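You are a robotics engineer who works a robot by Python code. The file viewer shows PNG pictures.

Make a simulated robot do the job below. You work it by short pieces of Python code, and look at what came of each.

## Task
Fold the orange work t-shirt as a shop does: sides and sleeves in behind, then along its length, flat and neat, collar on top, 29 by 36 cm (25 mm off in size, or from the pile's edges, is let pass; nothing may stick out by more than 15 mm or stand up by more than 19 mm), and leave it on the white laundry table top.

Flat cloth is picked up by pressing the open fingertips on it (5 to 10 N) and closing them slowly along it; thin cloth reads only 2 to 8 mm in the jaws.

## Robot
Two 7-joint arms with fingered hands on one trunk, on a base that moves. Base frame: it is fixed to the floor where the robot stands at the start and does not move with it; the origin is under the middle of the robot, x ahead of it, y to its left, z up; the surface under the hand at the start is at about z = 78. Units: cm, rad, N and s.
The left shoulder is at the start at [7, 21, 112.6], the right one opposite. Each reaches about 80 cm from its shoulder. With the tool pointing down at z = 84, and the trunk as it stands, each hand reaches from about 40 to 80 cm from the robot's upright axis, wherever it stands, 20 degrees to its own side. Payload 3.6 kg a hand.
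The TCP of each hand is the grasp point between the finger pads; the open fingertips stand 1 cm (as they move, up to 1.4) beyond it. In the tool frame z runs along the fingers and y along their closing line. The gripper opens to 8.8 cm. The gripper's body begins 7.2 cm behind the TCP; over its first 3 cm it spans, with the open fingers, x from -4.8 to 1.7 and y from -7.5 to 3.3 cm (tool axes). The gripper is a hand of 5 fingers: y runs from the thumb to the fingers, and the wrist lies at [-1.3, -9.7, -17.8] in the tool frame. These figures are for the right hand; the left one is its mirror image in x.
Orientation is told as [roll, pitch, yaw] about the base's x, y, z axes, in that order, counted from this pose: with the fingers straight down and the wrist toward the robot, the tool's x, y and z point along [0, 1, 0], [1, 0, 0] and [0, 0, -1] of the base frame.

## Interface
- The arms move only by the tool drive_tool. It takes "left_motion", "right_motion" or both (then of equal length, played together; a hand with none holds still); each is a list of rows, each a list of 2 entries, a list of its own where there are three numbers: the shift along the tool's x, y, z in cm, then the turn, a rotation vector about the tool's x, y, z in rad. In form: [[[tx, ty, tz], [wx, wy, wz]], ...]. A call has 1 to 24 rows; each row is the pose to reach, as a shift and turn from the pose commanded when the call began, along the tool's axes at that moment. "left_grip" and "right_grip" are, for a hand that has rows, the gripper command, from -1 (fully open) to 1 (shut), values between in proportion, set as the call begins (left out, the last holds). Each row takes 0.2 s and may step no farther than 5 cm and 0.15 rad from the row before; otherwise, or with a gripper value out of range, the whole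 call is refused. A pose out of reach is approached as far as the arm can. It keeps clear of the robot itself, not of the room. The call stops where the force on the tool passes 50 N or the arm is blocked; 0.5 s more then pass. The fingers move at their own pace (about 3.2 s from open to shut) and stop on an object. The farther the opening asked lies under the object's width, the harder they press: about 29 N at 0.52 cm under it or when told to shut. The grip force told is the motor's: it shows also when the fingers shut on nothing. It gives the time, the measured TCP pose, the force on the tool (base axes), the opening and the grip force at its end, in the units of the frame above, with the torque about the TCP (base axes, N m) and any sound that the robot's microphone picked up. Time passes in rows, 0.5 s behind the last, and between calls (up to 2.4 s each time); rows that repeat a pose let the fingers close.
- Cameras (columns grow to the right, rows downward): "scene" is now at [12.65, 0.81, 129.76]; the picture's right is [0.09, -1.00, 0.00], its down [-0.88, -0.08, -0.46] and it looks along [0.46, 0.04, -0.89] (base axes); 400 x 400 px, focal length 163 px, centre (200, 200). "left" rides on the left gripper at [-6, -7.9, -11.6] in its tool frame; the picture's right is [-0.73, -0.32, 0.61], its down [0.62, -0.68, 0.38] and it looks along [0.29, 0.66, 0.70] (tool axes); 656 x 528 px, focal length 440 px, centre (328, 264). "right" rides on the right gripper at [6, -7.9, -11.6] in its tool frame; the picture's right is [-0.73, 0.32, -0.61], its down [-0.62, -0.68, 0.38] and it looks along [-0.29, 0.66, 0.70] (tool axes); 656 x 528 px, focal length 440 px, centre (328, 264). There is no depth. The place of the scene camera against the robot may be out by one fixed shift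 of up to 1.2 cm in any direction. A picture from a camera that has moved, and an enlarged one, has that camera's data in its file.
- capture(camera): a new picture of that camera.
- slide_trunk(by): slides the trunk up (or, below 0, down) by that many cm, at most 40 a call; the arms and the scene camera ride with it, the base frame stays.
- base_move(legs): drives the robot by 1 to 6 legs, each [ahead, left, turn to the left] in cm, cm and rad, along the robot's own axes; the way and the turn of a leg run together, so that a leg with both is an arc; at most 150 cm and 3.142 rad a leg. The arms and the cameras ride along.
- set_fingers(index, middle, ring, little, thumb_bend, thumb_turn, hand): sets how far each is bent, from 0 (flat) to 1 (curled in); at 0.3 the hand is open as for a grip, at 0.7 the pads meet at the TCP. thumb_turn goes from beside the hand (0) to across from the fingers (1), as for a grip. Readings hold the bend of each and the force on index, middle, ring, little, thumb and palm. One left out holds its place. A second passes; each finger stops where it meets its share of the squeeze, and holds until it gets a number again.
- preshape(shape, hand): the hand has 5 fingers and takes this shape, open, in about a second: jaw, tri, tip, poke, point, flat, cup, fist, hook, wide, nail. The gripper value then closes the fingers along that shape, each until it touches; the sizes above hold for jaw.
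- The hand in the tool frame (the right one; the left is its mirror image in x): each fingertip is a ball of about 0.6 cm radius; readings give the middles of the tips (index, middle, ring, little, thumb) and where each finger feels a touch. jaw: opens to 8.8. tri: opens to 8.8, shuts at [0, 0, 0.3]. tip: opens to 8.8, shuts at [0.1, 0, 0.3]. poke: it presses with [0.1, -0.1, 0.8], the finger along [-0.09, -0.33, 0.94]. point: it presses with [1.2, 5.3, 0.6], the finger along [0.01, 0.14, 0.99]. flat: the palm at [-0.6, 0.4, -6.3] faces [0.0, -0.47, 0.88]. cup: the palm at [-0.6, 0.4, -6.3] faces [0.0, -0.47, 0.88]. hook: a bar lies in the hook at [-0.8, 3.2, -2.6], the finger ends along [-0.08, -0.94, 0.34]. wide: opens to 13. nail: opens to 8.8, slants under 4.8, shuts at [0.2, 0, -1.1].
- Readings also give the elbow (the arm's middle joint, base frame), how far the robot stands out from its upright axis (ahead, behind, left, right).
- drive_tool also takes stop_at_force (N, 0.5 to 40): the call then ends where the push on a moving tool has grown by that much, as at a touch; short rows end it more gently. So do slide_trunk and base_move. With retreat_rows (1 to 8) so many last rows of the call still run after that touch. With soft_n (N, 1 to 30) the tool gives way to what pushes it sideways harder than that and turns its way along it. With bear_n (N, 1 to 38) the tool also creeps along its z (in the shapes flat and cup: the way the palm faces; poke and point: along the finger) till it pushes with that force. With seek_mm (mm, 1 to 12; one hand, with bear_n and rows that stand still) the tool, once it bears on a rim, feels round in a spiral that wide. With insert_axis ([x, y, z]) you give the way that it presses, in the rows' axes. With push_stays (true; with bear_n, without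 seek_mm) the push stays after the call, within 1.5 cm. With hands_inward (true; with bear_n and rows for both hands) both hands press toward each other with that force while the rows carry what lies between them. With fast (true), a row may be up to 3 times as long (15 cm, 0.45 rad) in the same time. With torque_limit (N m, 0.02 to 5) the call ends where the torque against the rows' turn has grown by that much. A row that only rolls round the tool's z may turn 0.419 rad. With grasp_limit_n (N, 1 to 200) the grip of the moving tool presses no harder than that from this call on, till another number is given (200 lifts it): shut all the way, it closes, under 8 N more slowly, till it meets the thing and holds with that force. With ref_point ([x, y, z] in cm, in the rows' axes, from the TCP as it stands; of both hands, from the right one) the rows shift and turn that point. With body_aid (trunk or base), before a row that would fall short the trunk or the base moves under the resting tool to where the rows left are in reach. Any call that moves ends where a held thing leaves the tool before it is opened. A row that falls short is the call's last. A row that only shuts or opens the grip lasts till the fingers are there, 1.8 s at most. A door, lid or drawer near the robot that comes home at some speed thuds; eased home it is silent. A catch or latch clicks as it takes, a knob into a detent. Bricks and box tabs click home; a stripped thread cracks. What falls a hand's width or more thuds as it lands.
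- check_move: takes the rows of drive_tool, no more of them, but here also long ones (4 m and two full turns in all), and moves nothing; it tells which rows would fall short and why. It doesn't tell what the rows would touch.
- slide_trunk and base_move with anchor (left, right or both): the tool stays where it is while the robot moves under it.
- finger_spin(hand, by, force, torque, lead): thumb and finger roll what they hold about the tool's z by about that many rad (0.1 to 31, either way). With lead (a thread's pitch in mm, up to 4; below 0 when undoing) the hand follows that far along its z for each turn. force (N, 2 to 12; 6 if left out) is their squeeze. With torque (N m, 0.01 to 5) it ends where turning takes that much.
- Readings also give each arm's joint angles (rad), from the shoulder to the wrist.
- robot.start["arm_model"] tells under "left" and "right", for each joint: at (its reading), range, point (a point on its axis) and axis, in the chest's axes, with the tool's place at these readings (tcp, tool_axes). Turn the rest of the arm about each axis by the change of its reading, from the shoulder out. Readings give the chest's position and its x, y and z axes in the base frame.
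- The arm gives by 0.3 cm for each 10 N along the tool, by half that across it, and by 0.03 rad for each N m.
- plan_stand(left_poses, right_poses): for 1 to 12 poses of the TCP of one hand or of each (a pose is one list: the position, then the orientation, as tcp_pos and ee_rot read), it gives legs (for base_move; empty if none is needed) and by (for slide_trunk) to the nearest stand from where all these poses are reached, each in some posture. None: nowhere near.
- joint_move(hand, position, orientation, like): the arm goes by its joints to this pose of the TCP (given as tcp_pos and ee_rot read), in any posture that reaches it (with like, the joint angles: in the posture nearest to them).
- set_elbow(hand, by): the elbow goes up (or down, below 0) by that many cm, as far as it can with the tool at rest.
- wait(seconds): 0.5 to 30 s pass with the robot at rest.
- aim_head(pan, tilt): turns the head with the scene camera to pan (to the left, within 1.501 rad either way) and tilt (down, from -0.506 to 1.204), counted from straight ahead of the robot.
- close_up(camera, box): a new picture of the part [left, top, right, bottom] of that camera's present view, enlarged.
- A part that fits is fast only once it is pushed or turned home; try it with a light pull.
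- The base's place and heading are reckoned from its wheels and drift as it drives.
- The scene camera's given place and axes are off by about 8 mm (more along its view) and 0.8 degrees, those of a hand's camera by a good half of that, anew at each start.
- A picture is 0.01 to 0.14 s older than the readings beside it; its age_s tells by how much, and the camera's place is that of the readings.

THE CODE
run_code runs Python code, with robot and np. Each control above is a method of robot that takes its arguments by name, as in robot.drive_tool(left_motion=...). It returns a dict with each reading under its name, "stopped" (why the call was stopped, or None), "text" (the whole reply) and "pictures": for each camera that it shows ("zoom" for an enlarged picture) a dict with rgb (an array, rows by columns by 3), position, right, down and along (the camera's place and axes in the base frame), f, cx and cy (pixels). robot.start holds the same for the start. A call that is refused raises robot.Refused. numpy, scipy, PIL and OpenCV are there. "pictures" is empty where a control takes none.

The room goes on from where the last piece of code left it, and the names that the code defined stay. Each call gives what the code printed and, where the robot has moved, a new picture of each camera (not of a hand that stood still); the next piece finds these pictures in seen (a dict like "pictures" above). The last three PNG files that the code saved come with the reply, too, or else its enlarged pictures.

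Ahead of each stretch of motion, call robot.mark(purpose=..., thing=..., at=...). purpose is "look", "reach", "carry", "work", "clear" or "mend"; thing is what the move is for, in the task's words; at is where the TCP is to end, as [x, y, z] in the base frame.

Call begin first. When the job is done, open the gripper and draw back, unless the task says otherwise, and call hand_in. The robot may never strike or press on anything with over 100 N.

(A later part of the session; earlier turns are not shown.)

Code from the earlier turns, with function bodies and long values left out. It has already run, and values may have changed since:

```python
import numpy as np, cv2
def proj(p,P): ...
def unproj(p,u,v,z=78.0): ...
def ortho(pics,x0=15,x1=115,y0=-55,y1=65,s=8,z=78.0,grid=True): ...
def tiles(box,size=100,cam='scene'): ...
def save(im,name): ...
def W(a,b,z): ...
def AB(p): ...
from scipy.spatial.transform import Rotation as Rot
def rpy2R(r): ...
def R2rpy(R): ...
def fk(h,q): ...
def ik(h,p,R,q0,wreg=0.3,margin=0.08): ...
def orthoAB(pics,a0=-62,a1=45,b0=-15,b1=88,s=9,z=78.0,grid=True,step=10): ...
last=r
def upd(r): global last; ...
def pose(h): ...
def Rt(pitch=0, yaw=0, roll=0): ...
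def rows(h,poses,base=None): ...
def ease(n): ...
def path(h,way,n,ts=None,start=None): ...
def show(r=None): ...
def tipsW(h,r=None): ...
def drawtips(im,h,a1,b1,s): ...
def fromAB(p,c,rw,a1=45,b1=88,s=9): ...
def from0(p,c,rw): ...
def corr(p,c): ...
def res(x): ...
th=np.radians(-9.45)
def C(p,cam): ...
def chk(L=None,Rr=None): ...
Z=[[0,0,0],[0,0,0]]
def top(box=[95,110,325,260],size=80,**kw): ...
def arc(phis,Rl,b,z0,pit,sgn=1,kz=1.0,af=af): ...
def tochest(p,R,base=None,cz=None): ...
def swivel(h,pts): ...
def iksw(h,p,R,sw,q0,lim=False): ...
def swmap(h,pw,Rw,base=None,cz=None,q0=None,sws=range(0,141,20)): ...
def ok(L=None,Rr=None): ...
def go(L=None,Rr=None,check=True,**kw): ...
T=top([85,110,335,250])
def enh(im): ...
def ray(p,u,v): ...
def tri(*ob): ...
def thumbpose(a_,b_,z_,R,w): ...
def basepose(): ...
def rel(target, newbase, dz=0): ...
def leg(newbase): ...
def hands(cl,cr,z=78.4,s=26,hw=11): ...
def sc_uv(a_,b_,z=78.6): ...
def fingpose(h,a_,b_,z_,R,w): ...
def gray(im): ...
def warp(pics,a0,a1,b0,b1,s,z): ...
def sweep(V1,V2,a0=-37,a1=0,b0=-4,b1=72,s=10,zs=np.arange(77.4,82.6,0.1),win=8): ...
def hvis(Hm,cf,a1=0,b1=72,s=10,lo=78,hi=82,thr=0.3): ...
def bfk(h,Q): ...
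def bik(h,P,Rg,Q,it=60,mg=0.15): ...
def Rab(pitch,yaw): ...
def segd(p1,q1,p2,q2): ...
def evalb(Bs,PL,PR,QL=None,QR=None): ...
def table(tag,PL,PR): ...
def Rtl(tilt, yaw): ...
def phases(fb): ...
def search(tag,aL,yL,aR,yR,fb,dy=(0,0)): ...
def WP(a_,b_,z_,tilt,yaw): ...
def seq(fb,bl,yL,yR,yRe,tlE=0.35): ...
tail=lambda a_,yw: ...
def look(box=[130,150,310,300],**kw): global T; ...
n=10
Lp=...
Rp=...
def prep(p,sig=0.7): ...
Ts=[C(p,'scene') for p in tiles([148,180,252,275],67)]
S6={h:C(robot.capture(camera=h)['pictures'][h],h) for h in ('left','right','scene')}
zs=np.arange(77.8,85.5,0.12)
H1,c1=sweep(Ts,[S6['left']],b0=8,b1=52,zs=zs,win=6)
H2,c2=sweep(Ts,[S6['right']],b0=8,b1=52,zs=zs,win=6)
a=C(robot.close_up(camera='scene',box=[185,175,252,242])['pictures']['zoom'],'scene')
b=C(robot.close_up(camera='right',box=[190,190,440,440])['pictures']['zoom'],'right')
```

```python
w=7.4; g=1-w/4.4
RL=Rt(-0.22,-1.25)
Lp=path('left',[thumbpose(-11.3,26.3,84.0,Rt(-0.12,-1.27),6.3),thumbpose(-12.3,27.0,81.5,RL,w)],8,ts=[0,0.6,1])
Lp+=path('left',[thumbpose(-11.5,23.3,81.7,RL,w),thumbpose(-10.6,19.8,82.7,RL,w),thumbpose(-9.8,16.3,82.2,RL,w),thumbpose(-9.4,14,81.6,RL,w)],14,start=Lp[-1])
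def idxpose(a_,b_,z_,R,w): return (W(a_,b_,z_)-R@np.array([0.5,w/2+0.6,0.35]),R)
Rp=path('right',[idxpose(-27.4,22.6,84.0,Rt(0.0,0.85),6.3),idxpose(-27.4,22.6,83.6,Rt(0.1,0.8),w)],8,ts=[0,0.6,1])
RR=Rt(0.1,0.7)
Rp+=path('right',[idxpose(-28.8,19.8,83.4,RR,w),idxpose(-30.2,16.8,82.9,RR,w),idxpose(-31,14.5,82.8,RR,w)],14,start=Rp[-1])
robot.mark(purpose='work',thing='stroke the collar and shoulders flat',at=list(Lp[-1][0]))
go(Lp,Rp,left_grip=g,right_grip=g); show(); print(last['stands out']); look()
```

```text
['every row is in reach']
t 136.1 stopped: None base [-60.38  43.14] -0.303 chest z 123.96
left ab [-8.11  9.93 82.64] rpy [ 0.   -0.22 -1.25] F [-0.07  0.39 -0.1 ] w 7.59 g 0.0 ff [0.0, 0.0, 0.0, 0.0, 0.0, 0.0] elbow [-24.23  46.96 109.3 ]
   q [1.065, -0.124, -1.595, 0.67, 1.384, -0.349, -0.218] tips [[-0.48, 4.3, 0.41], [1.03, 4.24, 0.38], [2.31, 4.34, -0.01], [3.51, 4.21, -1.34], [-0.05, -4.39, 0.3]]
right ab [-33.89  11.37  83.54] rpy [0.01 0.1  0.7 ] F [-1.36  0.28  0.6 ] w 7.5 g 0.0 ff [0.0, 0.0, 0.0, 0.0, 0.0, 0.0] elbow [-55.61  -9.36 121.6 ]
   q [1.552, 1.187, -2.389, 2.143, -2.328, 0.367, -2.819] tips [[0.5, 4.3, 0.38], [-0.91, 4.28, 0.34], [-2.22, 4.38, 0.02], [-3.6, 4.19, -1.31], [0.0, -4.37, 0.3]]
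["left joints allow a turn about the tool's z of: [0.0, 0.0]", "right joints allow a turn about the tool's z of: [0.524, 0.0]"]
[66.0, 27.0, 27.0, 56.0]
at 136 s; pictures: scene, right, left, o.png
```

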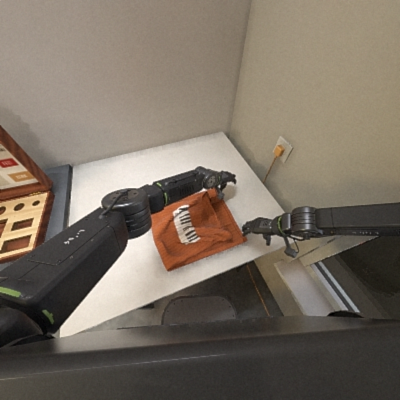

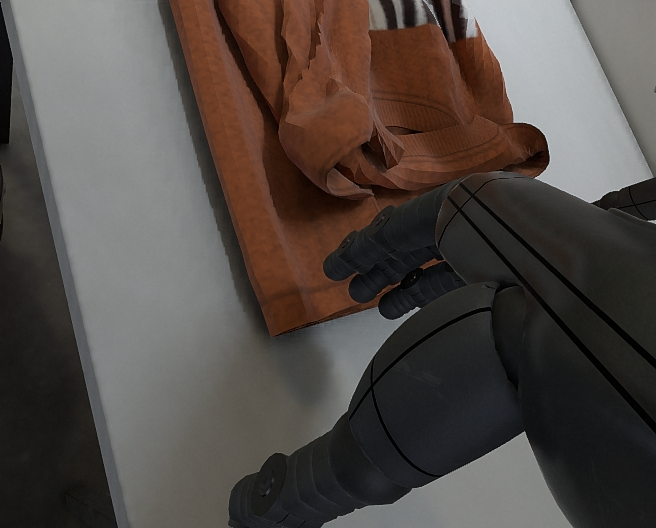

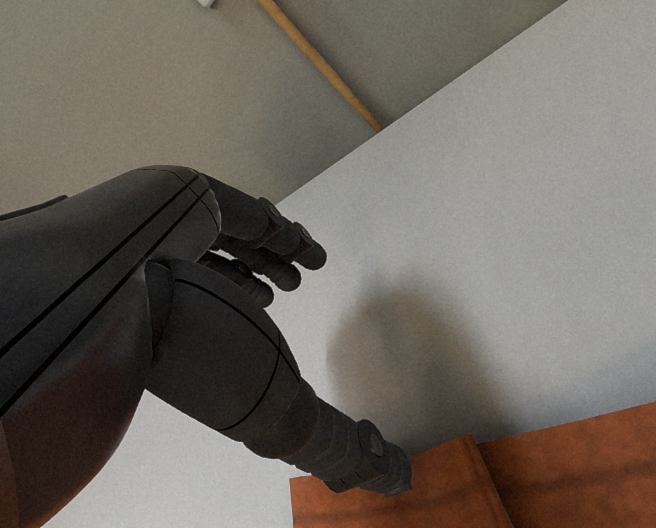

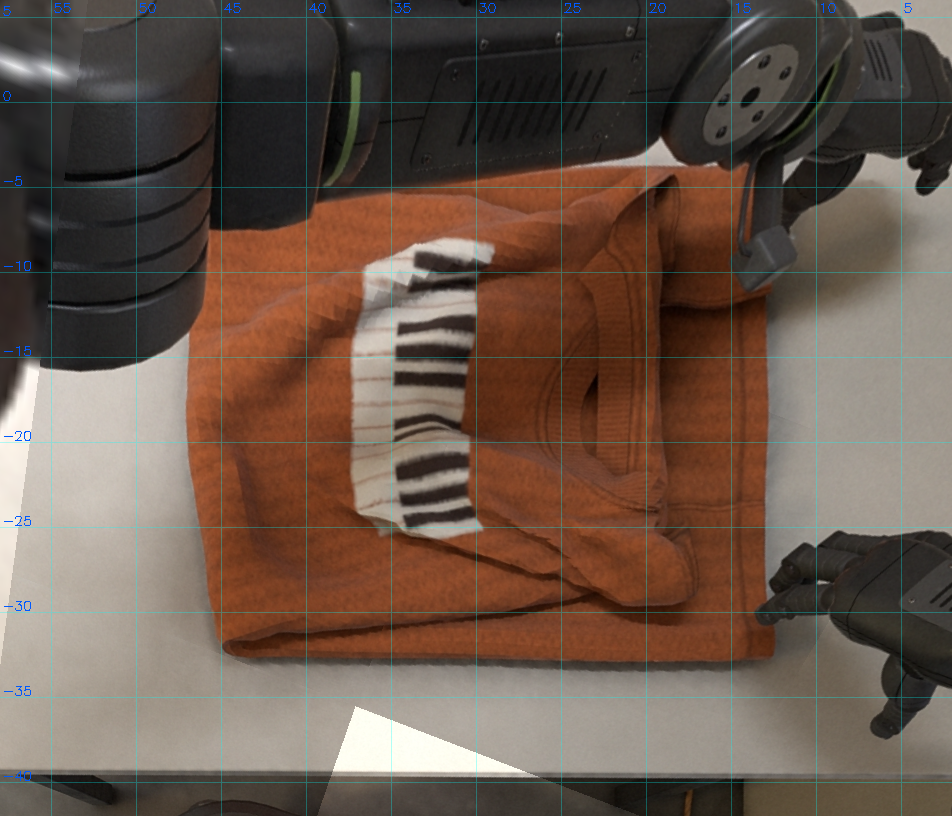

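```python
a=C(robot.close_up(camera='scene',box=[185,180,252,247])['pictures']['zoom'],'scene')
b=C(robot.close_up(camera='right',box=[240,10,560,220])['pictures']['zoom'],'right')
b2=C(robot.close_up(camera='right',box=[260,70,430,215])['pictures']['zoom'],'right')
save(cv2.resize(enh(a['rgb']),(1000,1000),interpolation=cv2.INTER_CUBIC),'z.png')
save(np.hstack([cv2.resize(enh(b['rgb']),None,fx=1.4,fy=1.4,interpolation=cv2.INTER_CUBIC),cv2.resize(enh(b2['rgb']),None,fx=1.4,fy=1.4,interpolation=cv2.INTER_CUBIC)]),'h.png')
Ts=[C(p,'scene') for p in tiles([165,180,252,260],67)]
H2,c2=sweep(Ts,[b],b0=8,b1=40,zs=zs,win=6)
save(cv2.resize(hvis(H2,c2,b1=40,hi=84),None,fx=2,fy=2),'hm.png')
```

```text
at 136 s; pictures: z.png, h.png, hm.png
```

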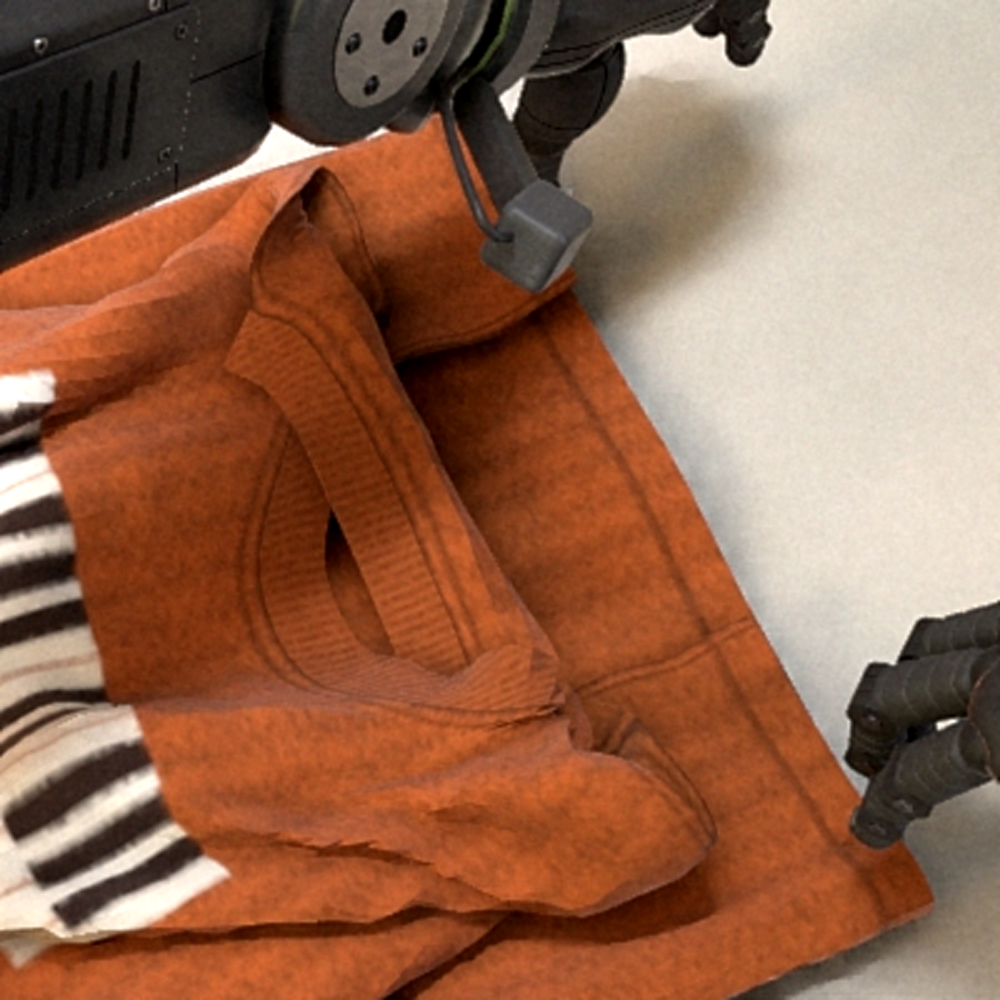

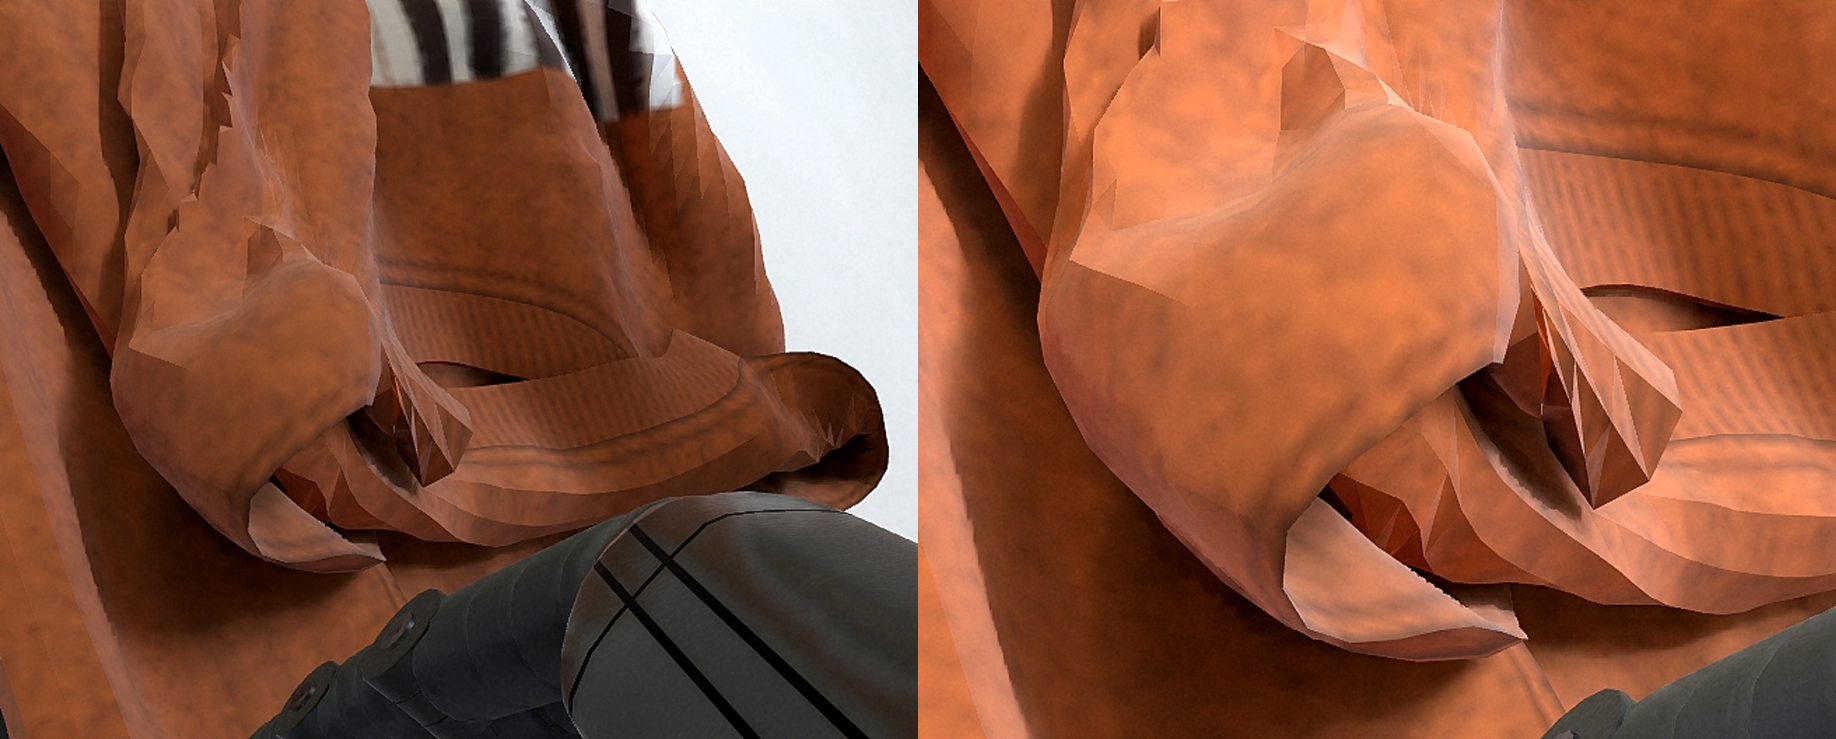

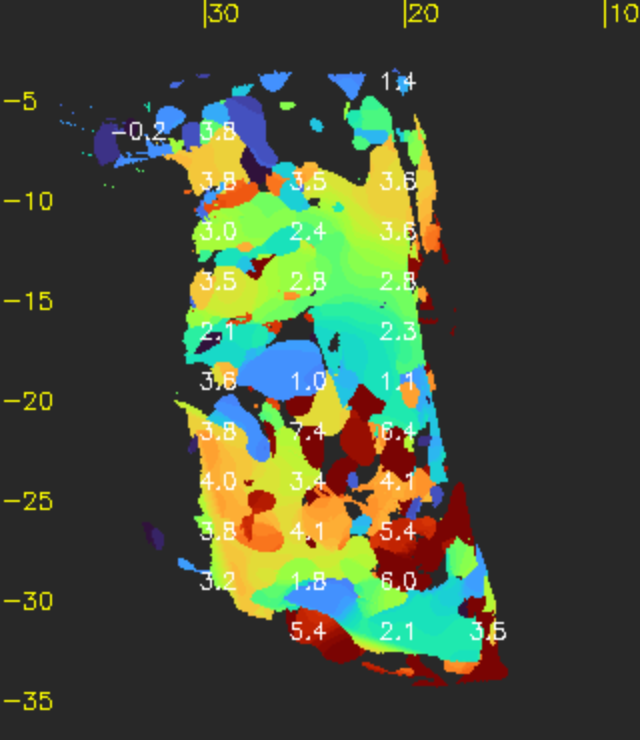

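```python
def sa(u,v): return (a,u/2.5,v/2.5)
def rb(u,v): return (b,u/1.4,v/1.4)
def rb2(u,v): return (b2,(u-918)/1.4,v/1.4)
for nm,o1,o2 in [('near mouth corner',sa(715,835),rb2(1285,560)),('near mouth corner2',sa(680,800),rb2(1315,500)),('flap tip',sa(632,715),rb2(1525,637)),('collar base',sa(575,745),rb2(1500,362)),('collar tip',sa(530,645),rb2(1680,410)),('kink',sa(578,915),rb2(1072,260)),
   ('far collar tip',sa(226,362),rb(675,330)),('far mouth',sa(325,168),rb(885,430)),('far mouth top',sa(262,240),rb(800,353)),('print corner',sa(135,705),rb(372,88)),('front neck',sa(330,520),rb(470,365))]:
    print(nm,tri(o1,o2))
```

```text
near mouth corner (array([-29.86,  18.22,  82.7 ]), [0.02, 0.02])
near mouth corner2 (array([-28.88,  18.75,  82.57]), [0.28, 0.28])
flap tip (array([-25.49,  18.11,  81.02]), [0.04, 0.04])
collar base (array([-26.24,  20.34,  82.53]), [0.07, 0.07])
collar tip (array([-23.08,  20.13,  82.07]), [0.01, 0.01])
kink (array([-30.02,  21.94,  81.38]), [0.09, 0.09])
far collar tip (array([-10.88,  24.21,  80.56]), [0.07, 0.07])
far mouth (array([-7.17, 19.75, 83.08]), [0.29, 0.29])
far mouth top (array([-8.59, 22.33, 82.48]), [0.32, 0.32])
print corner (array([-19.81,  30.19,  80.24]), [0.32, 0.32])
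front neck (array([-16.79,  23.54,  78.97]), [0.83, 0.83])
at 136 s; pictures: none, as the robot has not moved
```

```python
w=7.4
RR=Rt(0.2,1.3)
n=16
Lp=path('left',[(W(-8.5,13,87),Rt(-0.15,-1.15)),(W(-13,32,88),Rt(-0.05,-0.8)),(W(-16,40,82),Rt(0,-0.7))],n)
Rp=path('right',[(W(-31,13,86.5),Rt(0.1,0.85)),fingpose('right',-20,22,86,Rt(0.15,1.2),w),fingpose('right',-17.6,25.2,83,RR,w)],n)
sw=[fingpose('right',-17.6,25,79.9,RR,w),fingpose('right',-17.6,19,80,RR,w),fingpose('right',-17.6,12.5,80.4,RR,w)]
print(ok(Lp+[Lp[-1]]*3,Rp+sw))
Bs=np.array([[*basepose(),last['chest position'][2]]])
for p,R in sw:
    o=evalb(Bs,((-16,40,80),Rab(0,-0.7)),(AB(p),Rot.from_euler('z',-th).as_matrix()@R),np.array([last['left_joint angles']]),np.array([last['right_joint angles']]))
    print(o[0],o[1],'clear',o[2],'wall',o[3],'elbow',o[6]['right'][2][0,3])
```

```text
['right hand would fall short: row 6, 7, 8, 9, 10, 11, 12, 13, 14, 15, 16, 17, 18, 19 (row 6: joint 3, 7 at its end (1 is at the shoulder); short by 1.4 cm and 0.052 rad; another posture of the arm reaches the last pose; with body_aid the robot looks for a place from which the rows are in reach)']
False
[0.] [7.43] clear [11.71] wall [9.96] elbow [-36.17   1.46 121.66]
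[0.] [10.02] clear [17.68] wall [6.75] elbow [-39.26  -1.75 121.15]
[0.] [12.96] clear [23.66] wall [4.07] elbow [-42.75  -4.43 120.53]
at 136 s; pictures: scene
```

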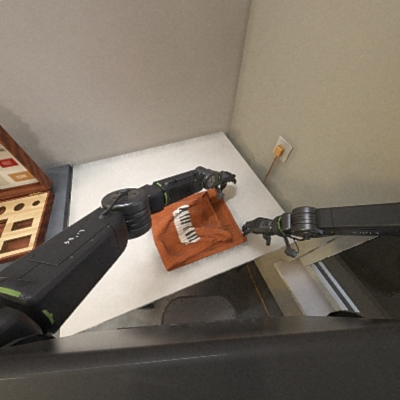

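```python
def Rw_(tilt,yaw): return Rot.from_euler('z',th).as_matrix()@Rtl(tilt,yaw)
for yw,tl in [(0.7,-0.2),(0.5,-0.2),(0.3,-0.25),(0.0,-0.3)]:
    RR=Rw_(tl,yw)
    Rp=path('right',[(W(-31,13,86.5),Rt(0.1,0.6)),idxpose(-19,23,86,RR,w),idxpose(-17.6,25.6,83,RR,w)],n)
    sw=[idxpose(-17.6,25,79.9,RR,w),idxpose(-17.6,19,80,RR,w),idxpose(-17.6,12.5,80.4,RR,w)]
    print(yw,tl,ok(Lp+[Lp[-1]]*3,Rp+sw))
    p,R=sw[0]; print([AB(p+R@np.array(t)) for t in last['right_fingertips']])
```

```text
['every row is in reach']
0.7 -0.2 True
[array([-17.6 ,  24.99,  79.87]), array([-16.71,  23.93,  80.13]), array([-15.79,  23.08,  80.63]), array([-15.04,  22.19,  82.16]), array([-23.91,  19.16,  81.13])]
['every row is in reach']
0.5 -0.2 True
[array([-17.6 ,  24.99,  79.87]), array([-16.94,  23.78,  80.16]), array([-16.23,  22.76,  80.69]), array([-15.73,  21.75,  82.25]), array([-24.97,  20.51,  80.86])]
['every row is in reach']
0.3 -0.25 True
[array([-17.6 ,  24.99,  79.87]), array([-17.2 ,  23.69,  80.24]), array([-16.72,  22.59,  80.86]), array([-16.49,  21.58,  82.49]), array([-25.74,  22.07,  80.7 ])]
['right hand would fall short: row 19 (row 19: joint 3, 5 at its end (1 is at the shoulder); short by 1.2 cm and 0.017 rad; another posture of the arm reaches the last pose; with body_aid the robot looks for a place from which the rows are in reach)']
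0.0 -0.3 False
[array([-17.6 ,  24.99,  79.87]), array([-17.62,  23.66,  80.33]), array([-17.52,  22.5 ,  81.02]), array([-17.71,  21.57,  82.7 ]), array([-26.27,  24.54,  80.1 ])]
at 136 s; pictures: scene
```

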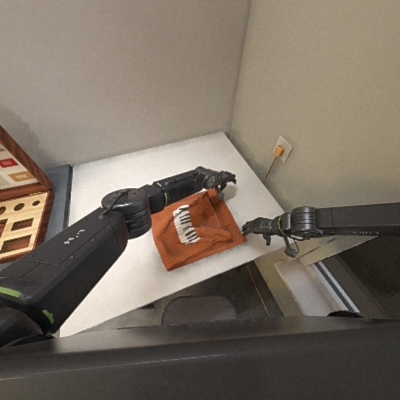

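```python
robot.mark(purpose='reach',thing='collar of the t-shirt',at=list(W(-17.4,25,83.5)))
r=upd(robot.preshape(shape='poke',hand='right')); print(r['right_fingertips'])
RR=Rw_(-0.1,0.6)
def pokepose(a_,b_,z_,R): return (W(a_,b_,z_)-R@np.array([0.1,-0.1,0.25]),R)
n=14
Lp=path('left',[(W(-8.5,13,87),Rt(-0.15,-1.15)),(W(-13,32,88),Rt(-0.05,-0.8)),(W(-18,39.5,82.5),Rt(0,-0.7))],n)
Rp=path('right',[(W(-31,13,86.5),Rt(0.08,0.65)),pokepose(-20,22,86.5,RR),pokepose(-17.4,25,84,RR)],n)
go(Lp,Rp,left_grip=0.5); show(); look()
```

```text
[[0.06, 0.65, 0.33], [-0.81, -0.2, -3.51], [-2.15, -0.65, -4.36], [-3.34, -0.71, -4.71], [1.03, 0.14, -3.33]]
['every row is in reach']
t 141.9 stopped: None base [-60.38  43.14] -0.303 chest z 123.93
left ab [-18.02  39.55  82.43] rpy [-0.   0.  -0.7] F [ 0.   0.  -0.2] w 2.18 g 0.2 ff [0.0, 0.0, 0.1, 0.0, 0.0, 0.1] elbow [-24.33  74.92 108.6 ]
   q [0.864, 0.799, -1.613, 2.068, 0.246, -1.035, 1.208] tips [[-0.52, 1.67, 0.25], [0.87, 1.76, 0.27], [2.26, 1.77, 0.14], [3.6, 1.89, -1.0], [0.04, -1.77, 0.29]]
right ab [-17.25  24.96  84.17] rpy [-0.08  0.06  0.6 ] F [-0.61  0.61  0.5 ] w 0.0 g 0.0 ff [0.0, 0.1, 0.0, 0.0, 0.2, 0.0] elbow [-39.22  -0.65 117.  ]
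   q [1.361, 0.576, -2.019, 1.829, -2.466, 0.653, -2.33] tips [[0.14, -0.01, 0.26], [-0.83, -0.32, -3.95], [-2.09, -0.66, -4.58], [-3.09, -0.66, -5.27], [0.47, -0.32, -3.53]]
["left joints allow a turn about the tool's z of: [0.873, -0.349]", "right joints allow a turn about the tool's z of: [0.873, -0.349]"]
at 142 s; pictures: scene, right, left, o.png
```

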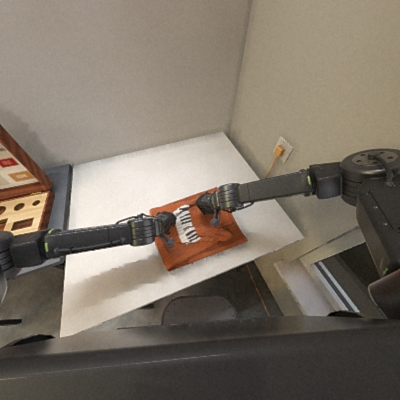

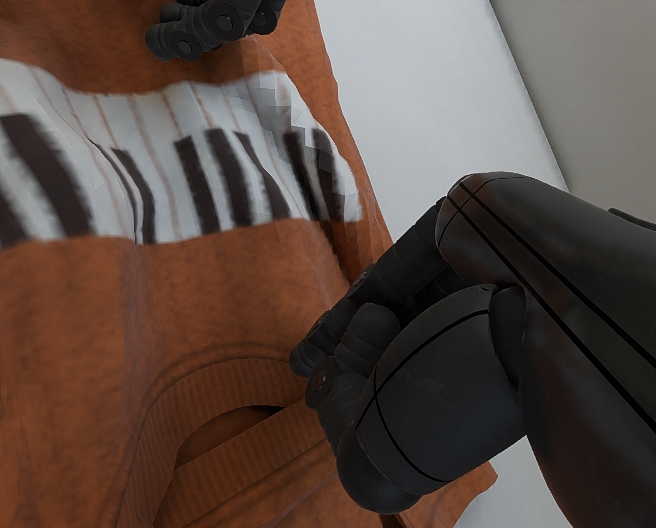

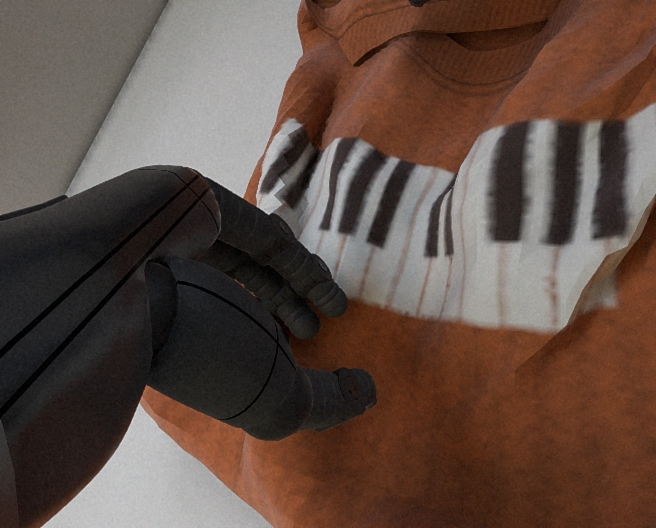

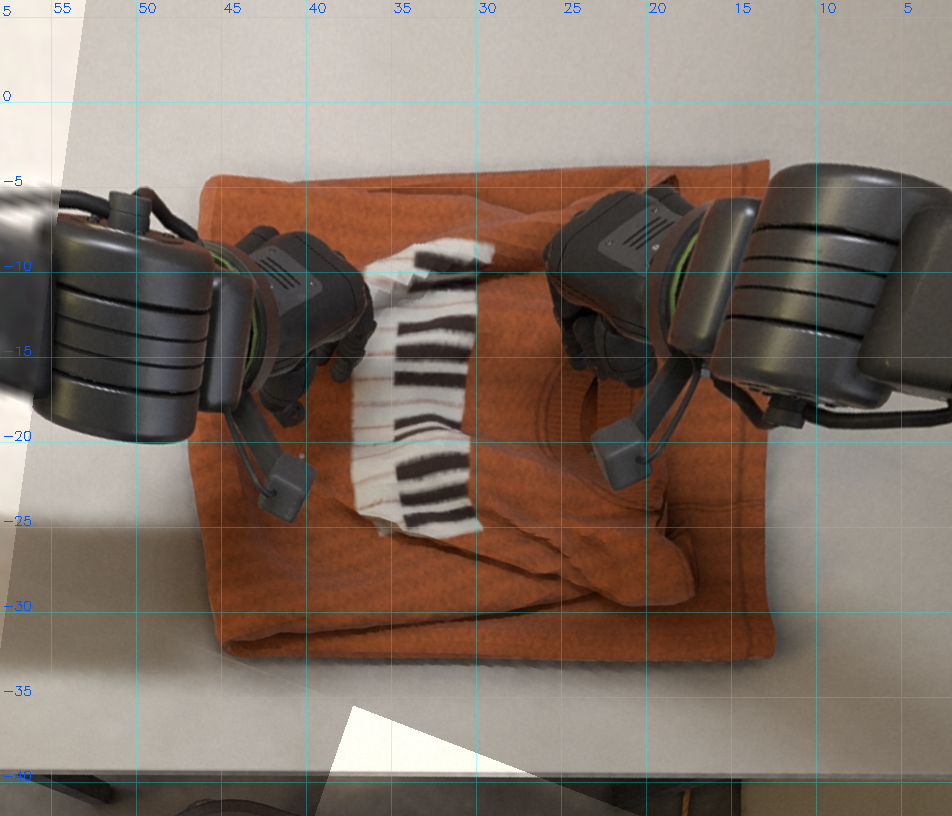

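```python
S7={k:C(v,k) for k,v in seen.items()}
L_,R__=S7['left'],S7['right']
print('gap far end',tri((R__,283,407),(L_,447,35)))
for nm,u1,u2 in [('key1 end',(175,141),(405,246)),('key end',(205,132),(368,245)),('print low',(135,243),(455,173))]:
    print(nm,tri((R__,*u1),(L_,*u2)))
def prep(p,sig=0.7):
    q=dict(p); im=p['rgb'].astype(np.float32); q['g']=np.log(cv2.GaussianBlur(gray(p['rgb']),(0,0),sig)+5)
    ib=cv2.GaussianBlur(im,(0,0),1.2)
    m=((ib[...,0]>1.45*ib[...,1])&(ib[...,0]>45))|(ib[...,0]>85)
    q['m']=cv2.morphologyEx(m.astype(np.uint8),cv2.MORPH_CLOSE,np.ones((25,25),np.uint8)); return q
Ts=[C(p,'scene') for p in tiles([148,180,252,275],67)]
H1,c1=sweep(Ts,[L_],b0=8,b1=52,zs=zs,win=6); H2,c2=sweep([L_],[R__],b0=8,b1=52,zs=zs,win=6)
save(cv2.resize(np.hstack([hvis(H1,c1,b1=52,hi=84),hvis(H2,c2,b1=52,hi=84)]),None,fx=1.6,fy=1.6),'hm.png')
for z in (79.3,80): print(z,[AB(unproj(R__,u,v,z))[:2] for u,v in [(176,468),(230,435),(283,407),(225,413)]])
```

```text
gap far end (array([-15.82,  22.97,  79.51]), [0.13, 0.13])
key1 end (array([-17.42,  34.81,  80.15]), [0.45, 0.45])
key end (array([-15.91,  35.09,  80.44]), [0.32, 0.32])
print low (array([-19.31,  31.23,  79.72]), [0.4, 0.4])
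79.3 [array([-20.83,  22.98]), array([-18.53,  23.03]), array([-15.84,  22.92]), array([-18.42,  23.87])]
80 [array([-21.07,  23.14]), array([-18.88,  23.19]), array([-16.3 ,  23.09]), array([-18.77,  23.99])]
at 142 s; pictures: hm.png
```

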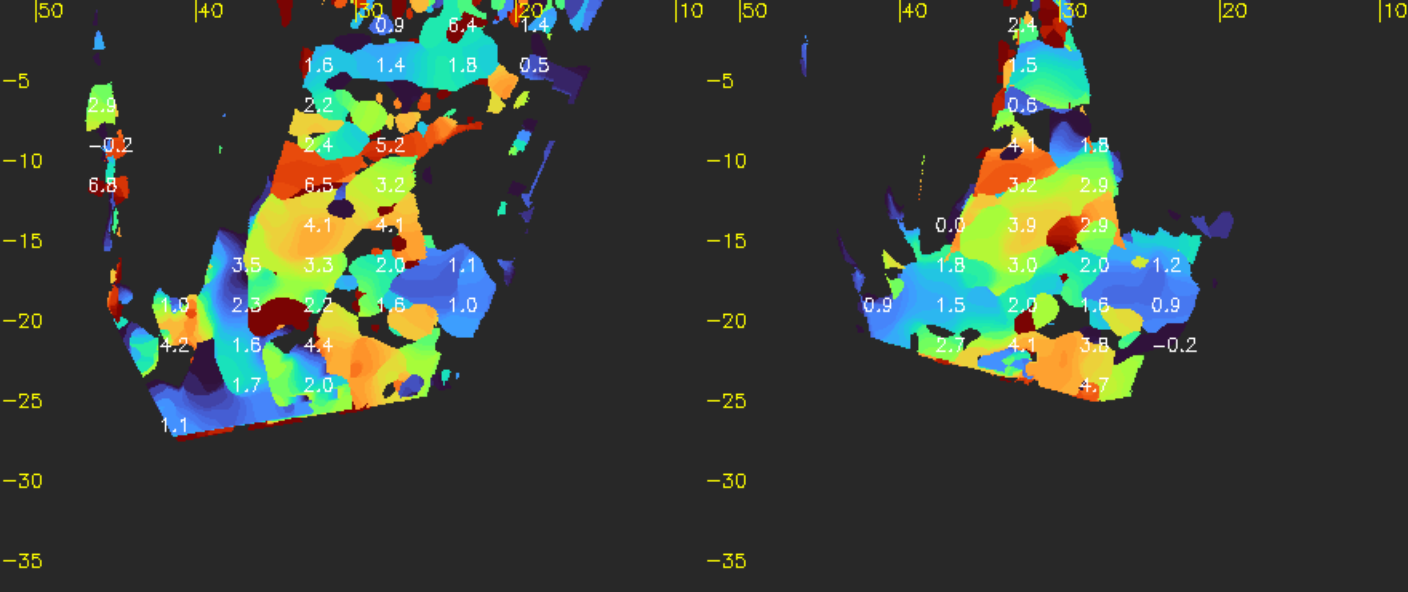

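```python
robot.mark(purpose='look',thing='thickness of the folded t-shirt where the sleeves should lie',at=list(W(-18.6,30.5,79.4)))
RR=Rw_(0.0,0.6)
go(None,path('right',[pokepose(-18.3,29.3,83.2,RR),pokepose(-18.6,30.5,80.0,RR)],5))
r=upd(robot.drive_tool(right_motion=[Z]*7,bear_n=5)); show()
print(AB(tipsW('right')[0]))
```

```text
['every row is in reach']
t 144.9 stopped: None base [-60.38  43.14] -0.303 chest z 123.93
left ab [-18.05  39.5   82.47] rpy [-0.   0.  -0.7] F [ 0.02 -0.1  -0.4 ] w 2.18 g 0.1 ff [0.0, 0.0, 0.0, 0.0, 0.0, 0.0] elbow [-24.31  74.82 108.6 ]
   q [0.864, 0.798, -1.611, 2.068, 0.246, -1.037, 1.208] tips [[-0.52, 1.67, 0.25], [0.87, 1.76, 0.27], [2.26, 1.77, 0.14], [3.6, 1.89, -1.0], [0.04, -1.77, 0.29]]
right ab [-18.52  30.33  79.78] rpy [-0.   0.   0.6] F [-1.02  0.64  0.8 ] w 0.0 g 0.1 ff [0.0, 0.1, 0.1, 0.0, 0.0, 0.1] elbow [-39.14   1.9  111.9 ]
   q [1.168, 0.49, -1.95, 1.745, -2.642, 0.618, -2.217] tips [[0.14, -0.01, 0.26], [-0.83, -0.32, -3.95], [-2.09, -0.66, -4.58], [-3.09, -0.66, -5.27], [0.47, -0.32, -3.53]]
["right joints allow a turn about the tool's z of: [1.396, -0.524]"]
[-18.6   30.44  79.52]
at 145 s; pictures: scene, right
```

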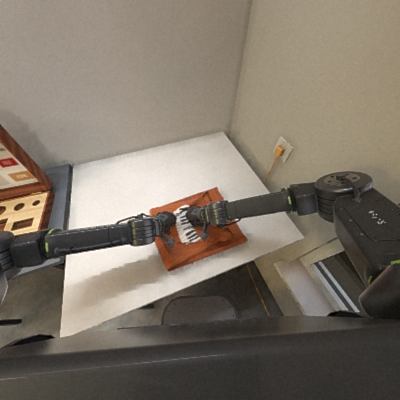

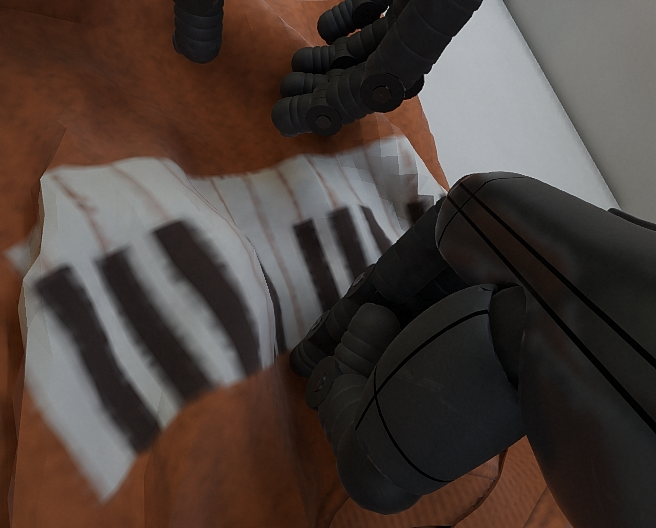

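```python
print([l for l in last['text'].split('\n') if 'force' in l or 'mean' in l])
r=upd(robot.drive_tool(right_motion=[Z]*6,bear_n=6)); show()
print(AB(tipsW('right')[0]))
```

```text
['left_wrist_force: [0.0, -0.1, -0.4]', 'left_mean force: [-0.14, -0.09, -0.2]', 'left_grasp_force: 0.1', 'left_finger forces: [0.0, 0.0, 0.0, 0.0, 0.0, 0.0]', 'right_wrist_force: [-0.9, 0.8, 0.8]', 'right_mean force: [-0.67, 0.57, 1.15]', 'right_grasp_force: 0.1', 'right_finger forces: [0.0, 0.1, 0.1, 0.0, 0.0, 0.1]']
t 146.4 stopped: None base [-60.38  43.14] -0.303 chest z 123.93
left ab [-18.05  39.51  82.47] rpy [-0.   0.  -0.7] F [-0.18 -0.13 -0.2 ] w 2.18 g 0.1 ff [0.0, 0.0, 0.1, 0.0, 0.1, 0.1] elbow [-24.31  74.82 108.6 ]
   q [0.864, 0.798, -1.611, 2.068, 0.246, -1.037, 1.208] tips [[-0.52, 1.67, 0.25], [0.87, 1.76, 0.27], [2.26, 1.77, 0.14], [3.6, 1.89, -1.0], [0.04, -1.77, 0.29]]
right ab [-18.68  30.21  79.3 ] rpy [-0.   0.   0.6] F [-0.43  0.74  1.8 ] w 0.0 g 0.1 ff [0.0, 0.0, 0.1, 0.0, 0.1, 0.0] elbow [-39.24   1.88 111.5 ]
   q [1.155, 0.492, -1.948, 1.737, -2.655, 0.611, -2.215] tips [[0.14, -0.01, 0.26], [-0.83, -0.32, -3.95], [-2.09, -0.66, -4.58], [-3.09, -0.66, -5.27], [0.47, -0.32, -3.53]]
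["right joints allow a turn about the tool's z of: [1.222, -0.524]"]
[-18.77  30.32  79.04]
at 146 s; pictures: scene, right
```

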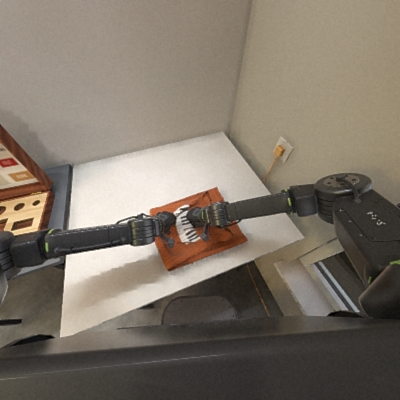

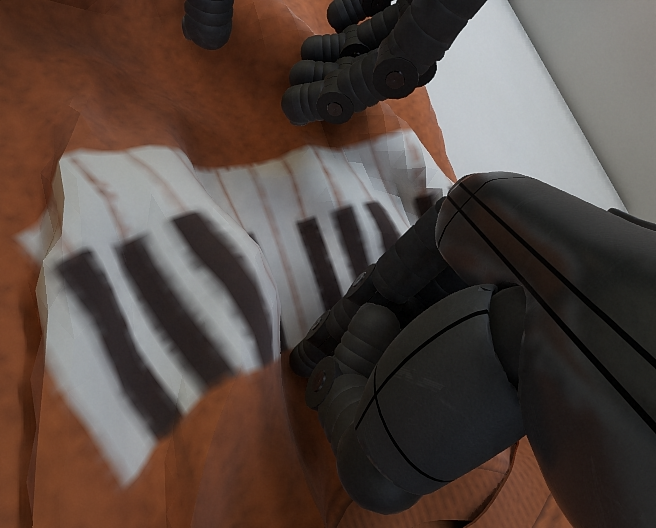

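```python
robot.mark(purpose='mend',thing='shoulders of the t-shirt, to open the last fold',at=list(W(-7.6,20.7,85.5)))
go(None,path('right',[(W(-19.5,29,85),Rt(0,0.62)),(W(-25,22.5,88),Rt(0,0.75))],6))
r=upd(robot.preshape(shape='jaw',hand='right'))
n=9; g=1-5.6/4.4
Lp=path('left',[(W(-16,37,86.5),Rt(0,-0.73)),(W(-9.5,24.5,88),Rt(0,-0.87)),(W(-7.6,20.7,85.5),Rt(0,-0.9))],n)
Rp=path('right',[(W(-28.7,19.7,85.5),Rt(0,0.8))],n)
go(Lp,Rp,left_grip=g,right_grip=g); show()
hands((-9,21),(-28,20),z=82,s=30,hw=10)
```

```text
['every row is in reach']
['every row is in reach']
t 152.3 stopped: None base [-60.38  43.14] -0.303 chest z 123.97
left ab [-7.6  20.69 85.5 ] rpy [-0.  -0.  -0.9] F [-0.07 -0.21 -0.3 ] w 5.66 g 0.0 ff [0.0, 0.0, 0.0, 0.1, 0.0, 0.0] elbow [-19.99  56.79 110.4 ]
   q [1.107, 0.225, -1.552, 1.295, 0.737, -0.833, 0.712] tips [[-0.47, 3.46, 0.34], [1.01, 3.41, 0.28], [2.26, 3.47, 0.04], [3.49, 3.61, -1.17], [0.0, -3.48, 0.23]]
right ab [-28.7   19.61  85.45] rpy [ 0.  -0.   0.8] F [-0.94  0.76  1.1 ] w 5.69 g 0.0 ff [0.0, 0.0, 0.0, 0.0, 0.0, 0.0] elbow [-49.24  -7.49 119.8 ]
   q [1.442, 0.974, -2.199, 2.142, -2.447, 0.408, -2.623] tips [[0.53, 3.36, 0.4], [-0.92, 3.41, 0.22], [-2.32, 3.49, 0.04], [-3.48, 3.53, -0.9], [-0.02, -3.41, 0.34]]
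["left joints allow a turn about the tool's z of: [1.222, -1.571]", "right joints allow a turn about the tool's z of: [0.524, -0.175]"]
at 152 s; pictures: scene, right, left, h.png
```

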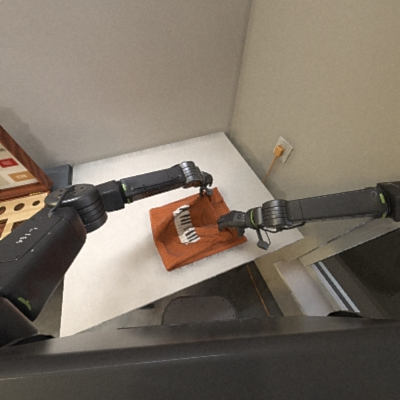

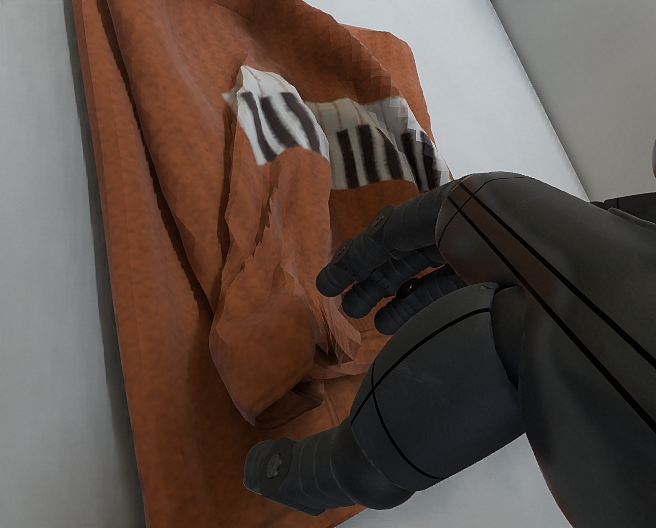

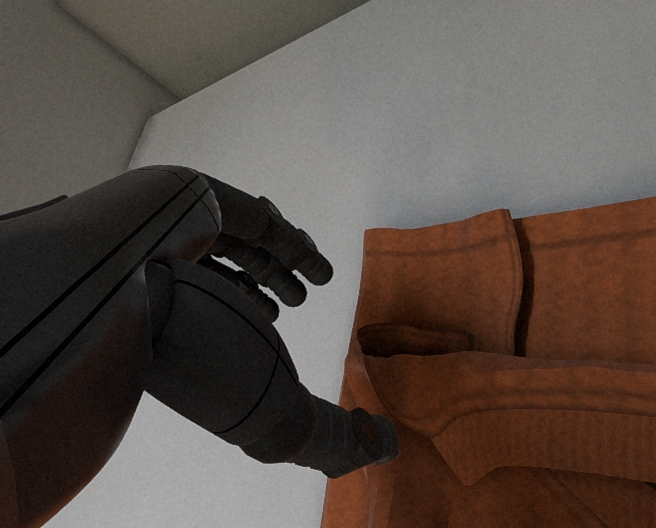

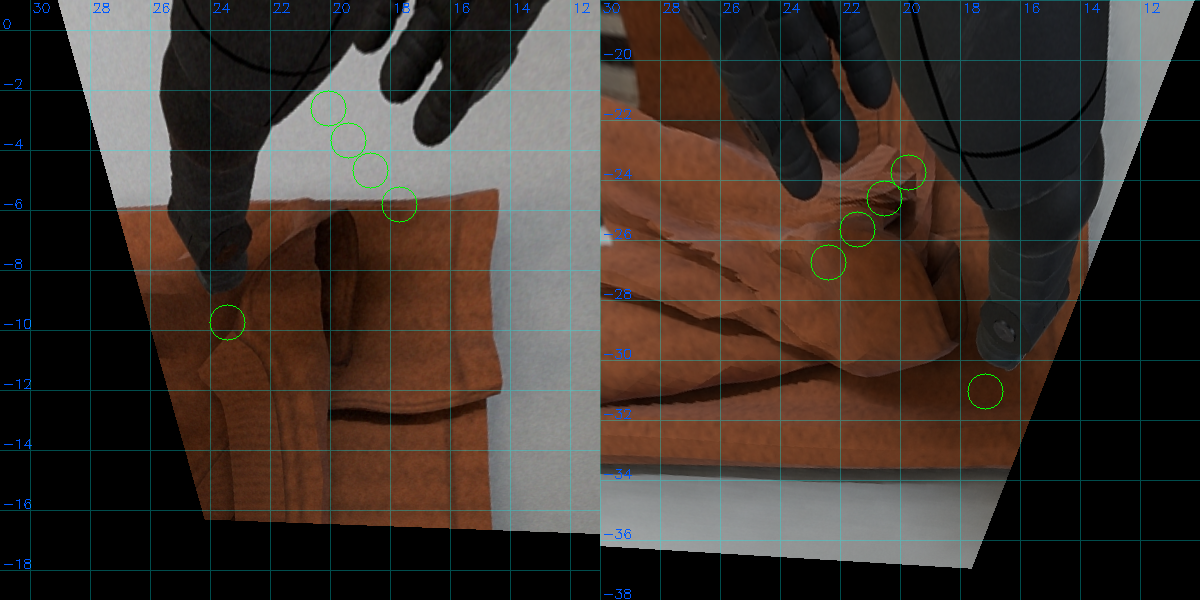

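```python
robot.mark(purpose='mend',thing='shoulders of the t-shirt, to open the last fold',at=list(W(-7.8,20.7,81.1)))
go(path('left',[(W(-7.8,20.7,81.1),Rt(0,-0.9))],4),path('right',[(W(-28.6,19.8,81.0),Rt(0,0.8))],4))
r=upd(robot.drive_tool(left_motion=[Z]*8,right_motion=[Z]*8,left_grip=1,right_grip=1,grasp_limit_n=10)); show()
```

```text
['every row is in reach']
t 157.7 stopped: None base [-60.38  43.14] -0.303 chest z 123.85
left ab [-7.85 20.74 81.14] rpy [-0.    0.   -0.91] F [-0.69 -0.72  0.7 ] w 0.0 g 9.6 ff [0.0, 0.0, 0.1, 0.0, 0.0, 0.1] elbow [-21.04  55.8  108.7 ]
   q [1.054, 0.182, -1.595, 1.178, 0.714, -0.73, 0.703] tips [[-0.73, 0.26, 0.46], [0.89, 0.49, 0.48], [2.28, -0.09, -0.02], [3.69, 0.08, -0.99], [-0.05, -1.18, 0.39]]
right ab [-28.62  19.87  81.01] rpy [ 0.  -0.   0.8] F [-1.12  0.62  1.5 ] w 0.0 g 10.3 ff [0.0, 0.0, 0.0, 0.0, 0.1, 0.1] elbow [-48.58  -6.57 116.5 ]
   q [1.281, 0.925, -2.136, 2.025, -2.56, 0.368, -2.583] tips [[0.39, 0.32, 0.48], [-0.82, 0.28, 0.49], [-2.27, -0.09, -0.02], [-3.56, 3.54, -1.09], [-0.07, -1.07, 0.39]]
["left joints allow a turn about the tool's z of: [0.349, -1.396]", "right joints allow a turn about the tool's z of: [0.349, -0.175]"]
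at 158 s; pictures: scene, right, left
```

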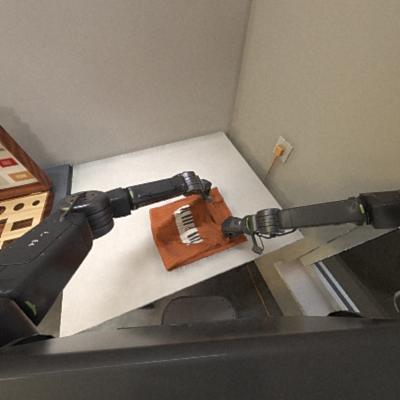

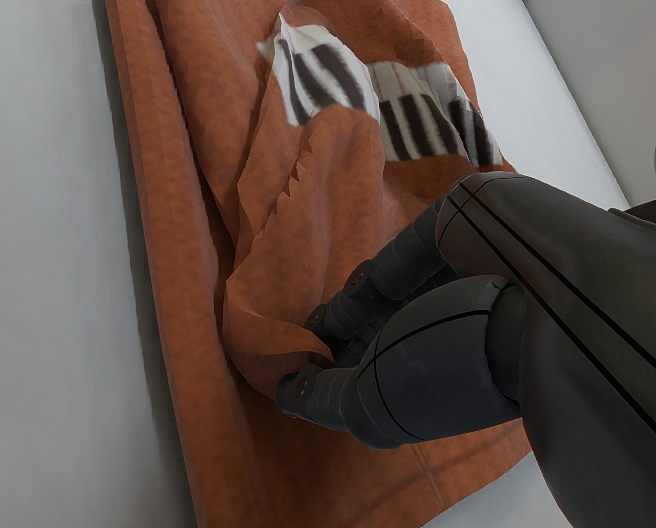

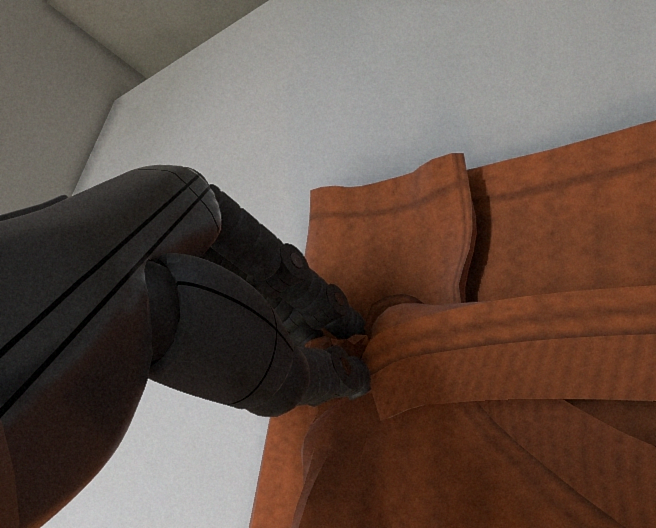

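```python
robot.mark(purpose='mend',thing='open the last fold of the t-shirt',at=list(W(-7.6,46,106.5)))
n=14
Lp=path('left',[WP(-7.7,24,88,0,-0.95),WP(-7.6,34,100,0,-1.0),WP(-7.6,46,106.5,0,-1.05)],n)
Rp=path('right',[WP(-28.6,23.3,88,0,0.85),WP(-28.6,33.5,100,0,0.9),WP(-28.6,46,106.5,0,0.95)],n)
go(Lp,Rp); show()
a=C(robot.close_up(camera='scene',box=[100,130,280,310])['pictures']['zoom'],'scene')
save(cv2.resize(enh(a['rgb']),(900,900),interpolation=cv2.INTER_CUBIC),'z.png')
```

```text
['every row is in reach']
t 161.9 stopped: None base [-60.38  43.14] -0.303 chest z 123.95
left ab [ -7.66  46.04 106.48] rpy [ 0.   -0.   -1.04] F [-0.49 -0.08 -0.3 ] w 0.0 g 9.8 ff [0.1, 0.0, 0.0, 0.0, 0.0, 0.1] elbow [-24.19  81.43 122.1 ]
   q [1.421, 1.115, -1.377, 2.053, 1.4, -1.018, 0.225] tips [[-0.49, 0.41, 0.4], [0.89, 0.49, 0.48], [2.28, -0.09, -0.02], [3.69, 0.08, -0.99], [0.15, -1.21, 0.42]]
right ab [-28.52  46.14 106.39] rpy [-0.    0.01  0.94] F [-0.25  0.26  0.1 ] w 0.0 g 9.9 ff [0.0, 0.1, 0.0, 0.0, 0.0, 0.0] elbow [-32.31   9.01 130.3 ]
   q [1.792, 0.199, -1.721, 2.246, -2.009, 0.939, -2.14] tips [[0.39, 0.32, 0.48], [-0.82, 0.28, 0.49], [-2.27, -0.09, -0.02], [-3.56, 3.54, -1.09], [0.1, -1.08, 0.41]]
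["left joints allow a turn about the tool's z of: [1.571, -2.443]", "right joints allow a turn about the tool's z of: [1.396, -0.349]"]
at 162 s; pictures: scene, right, left, z.png
```

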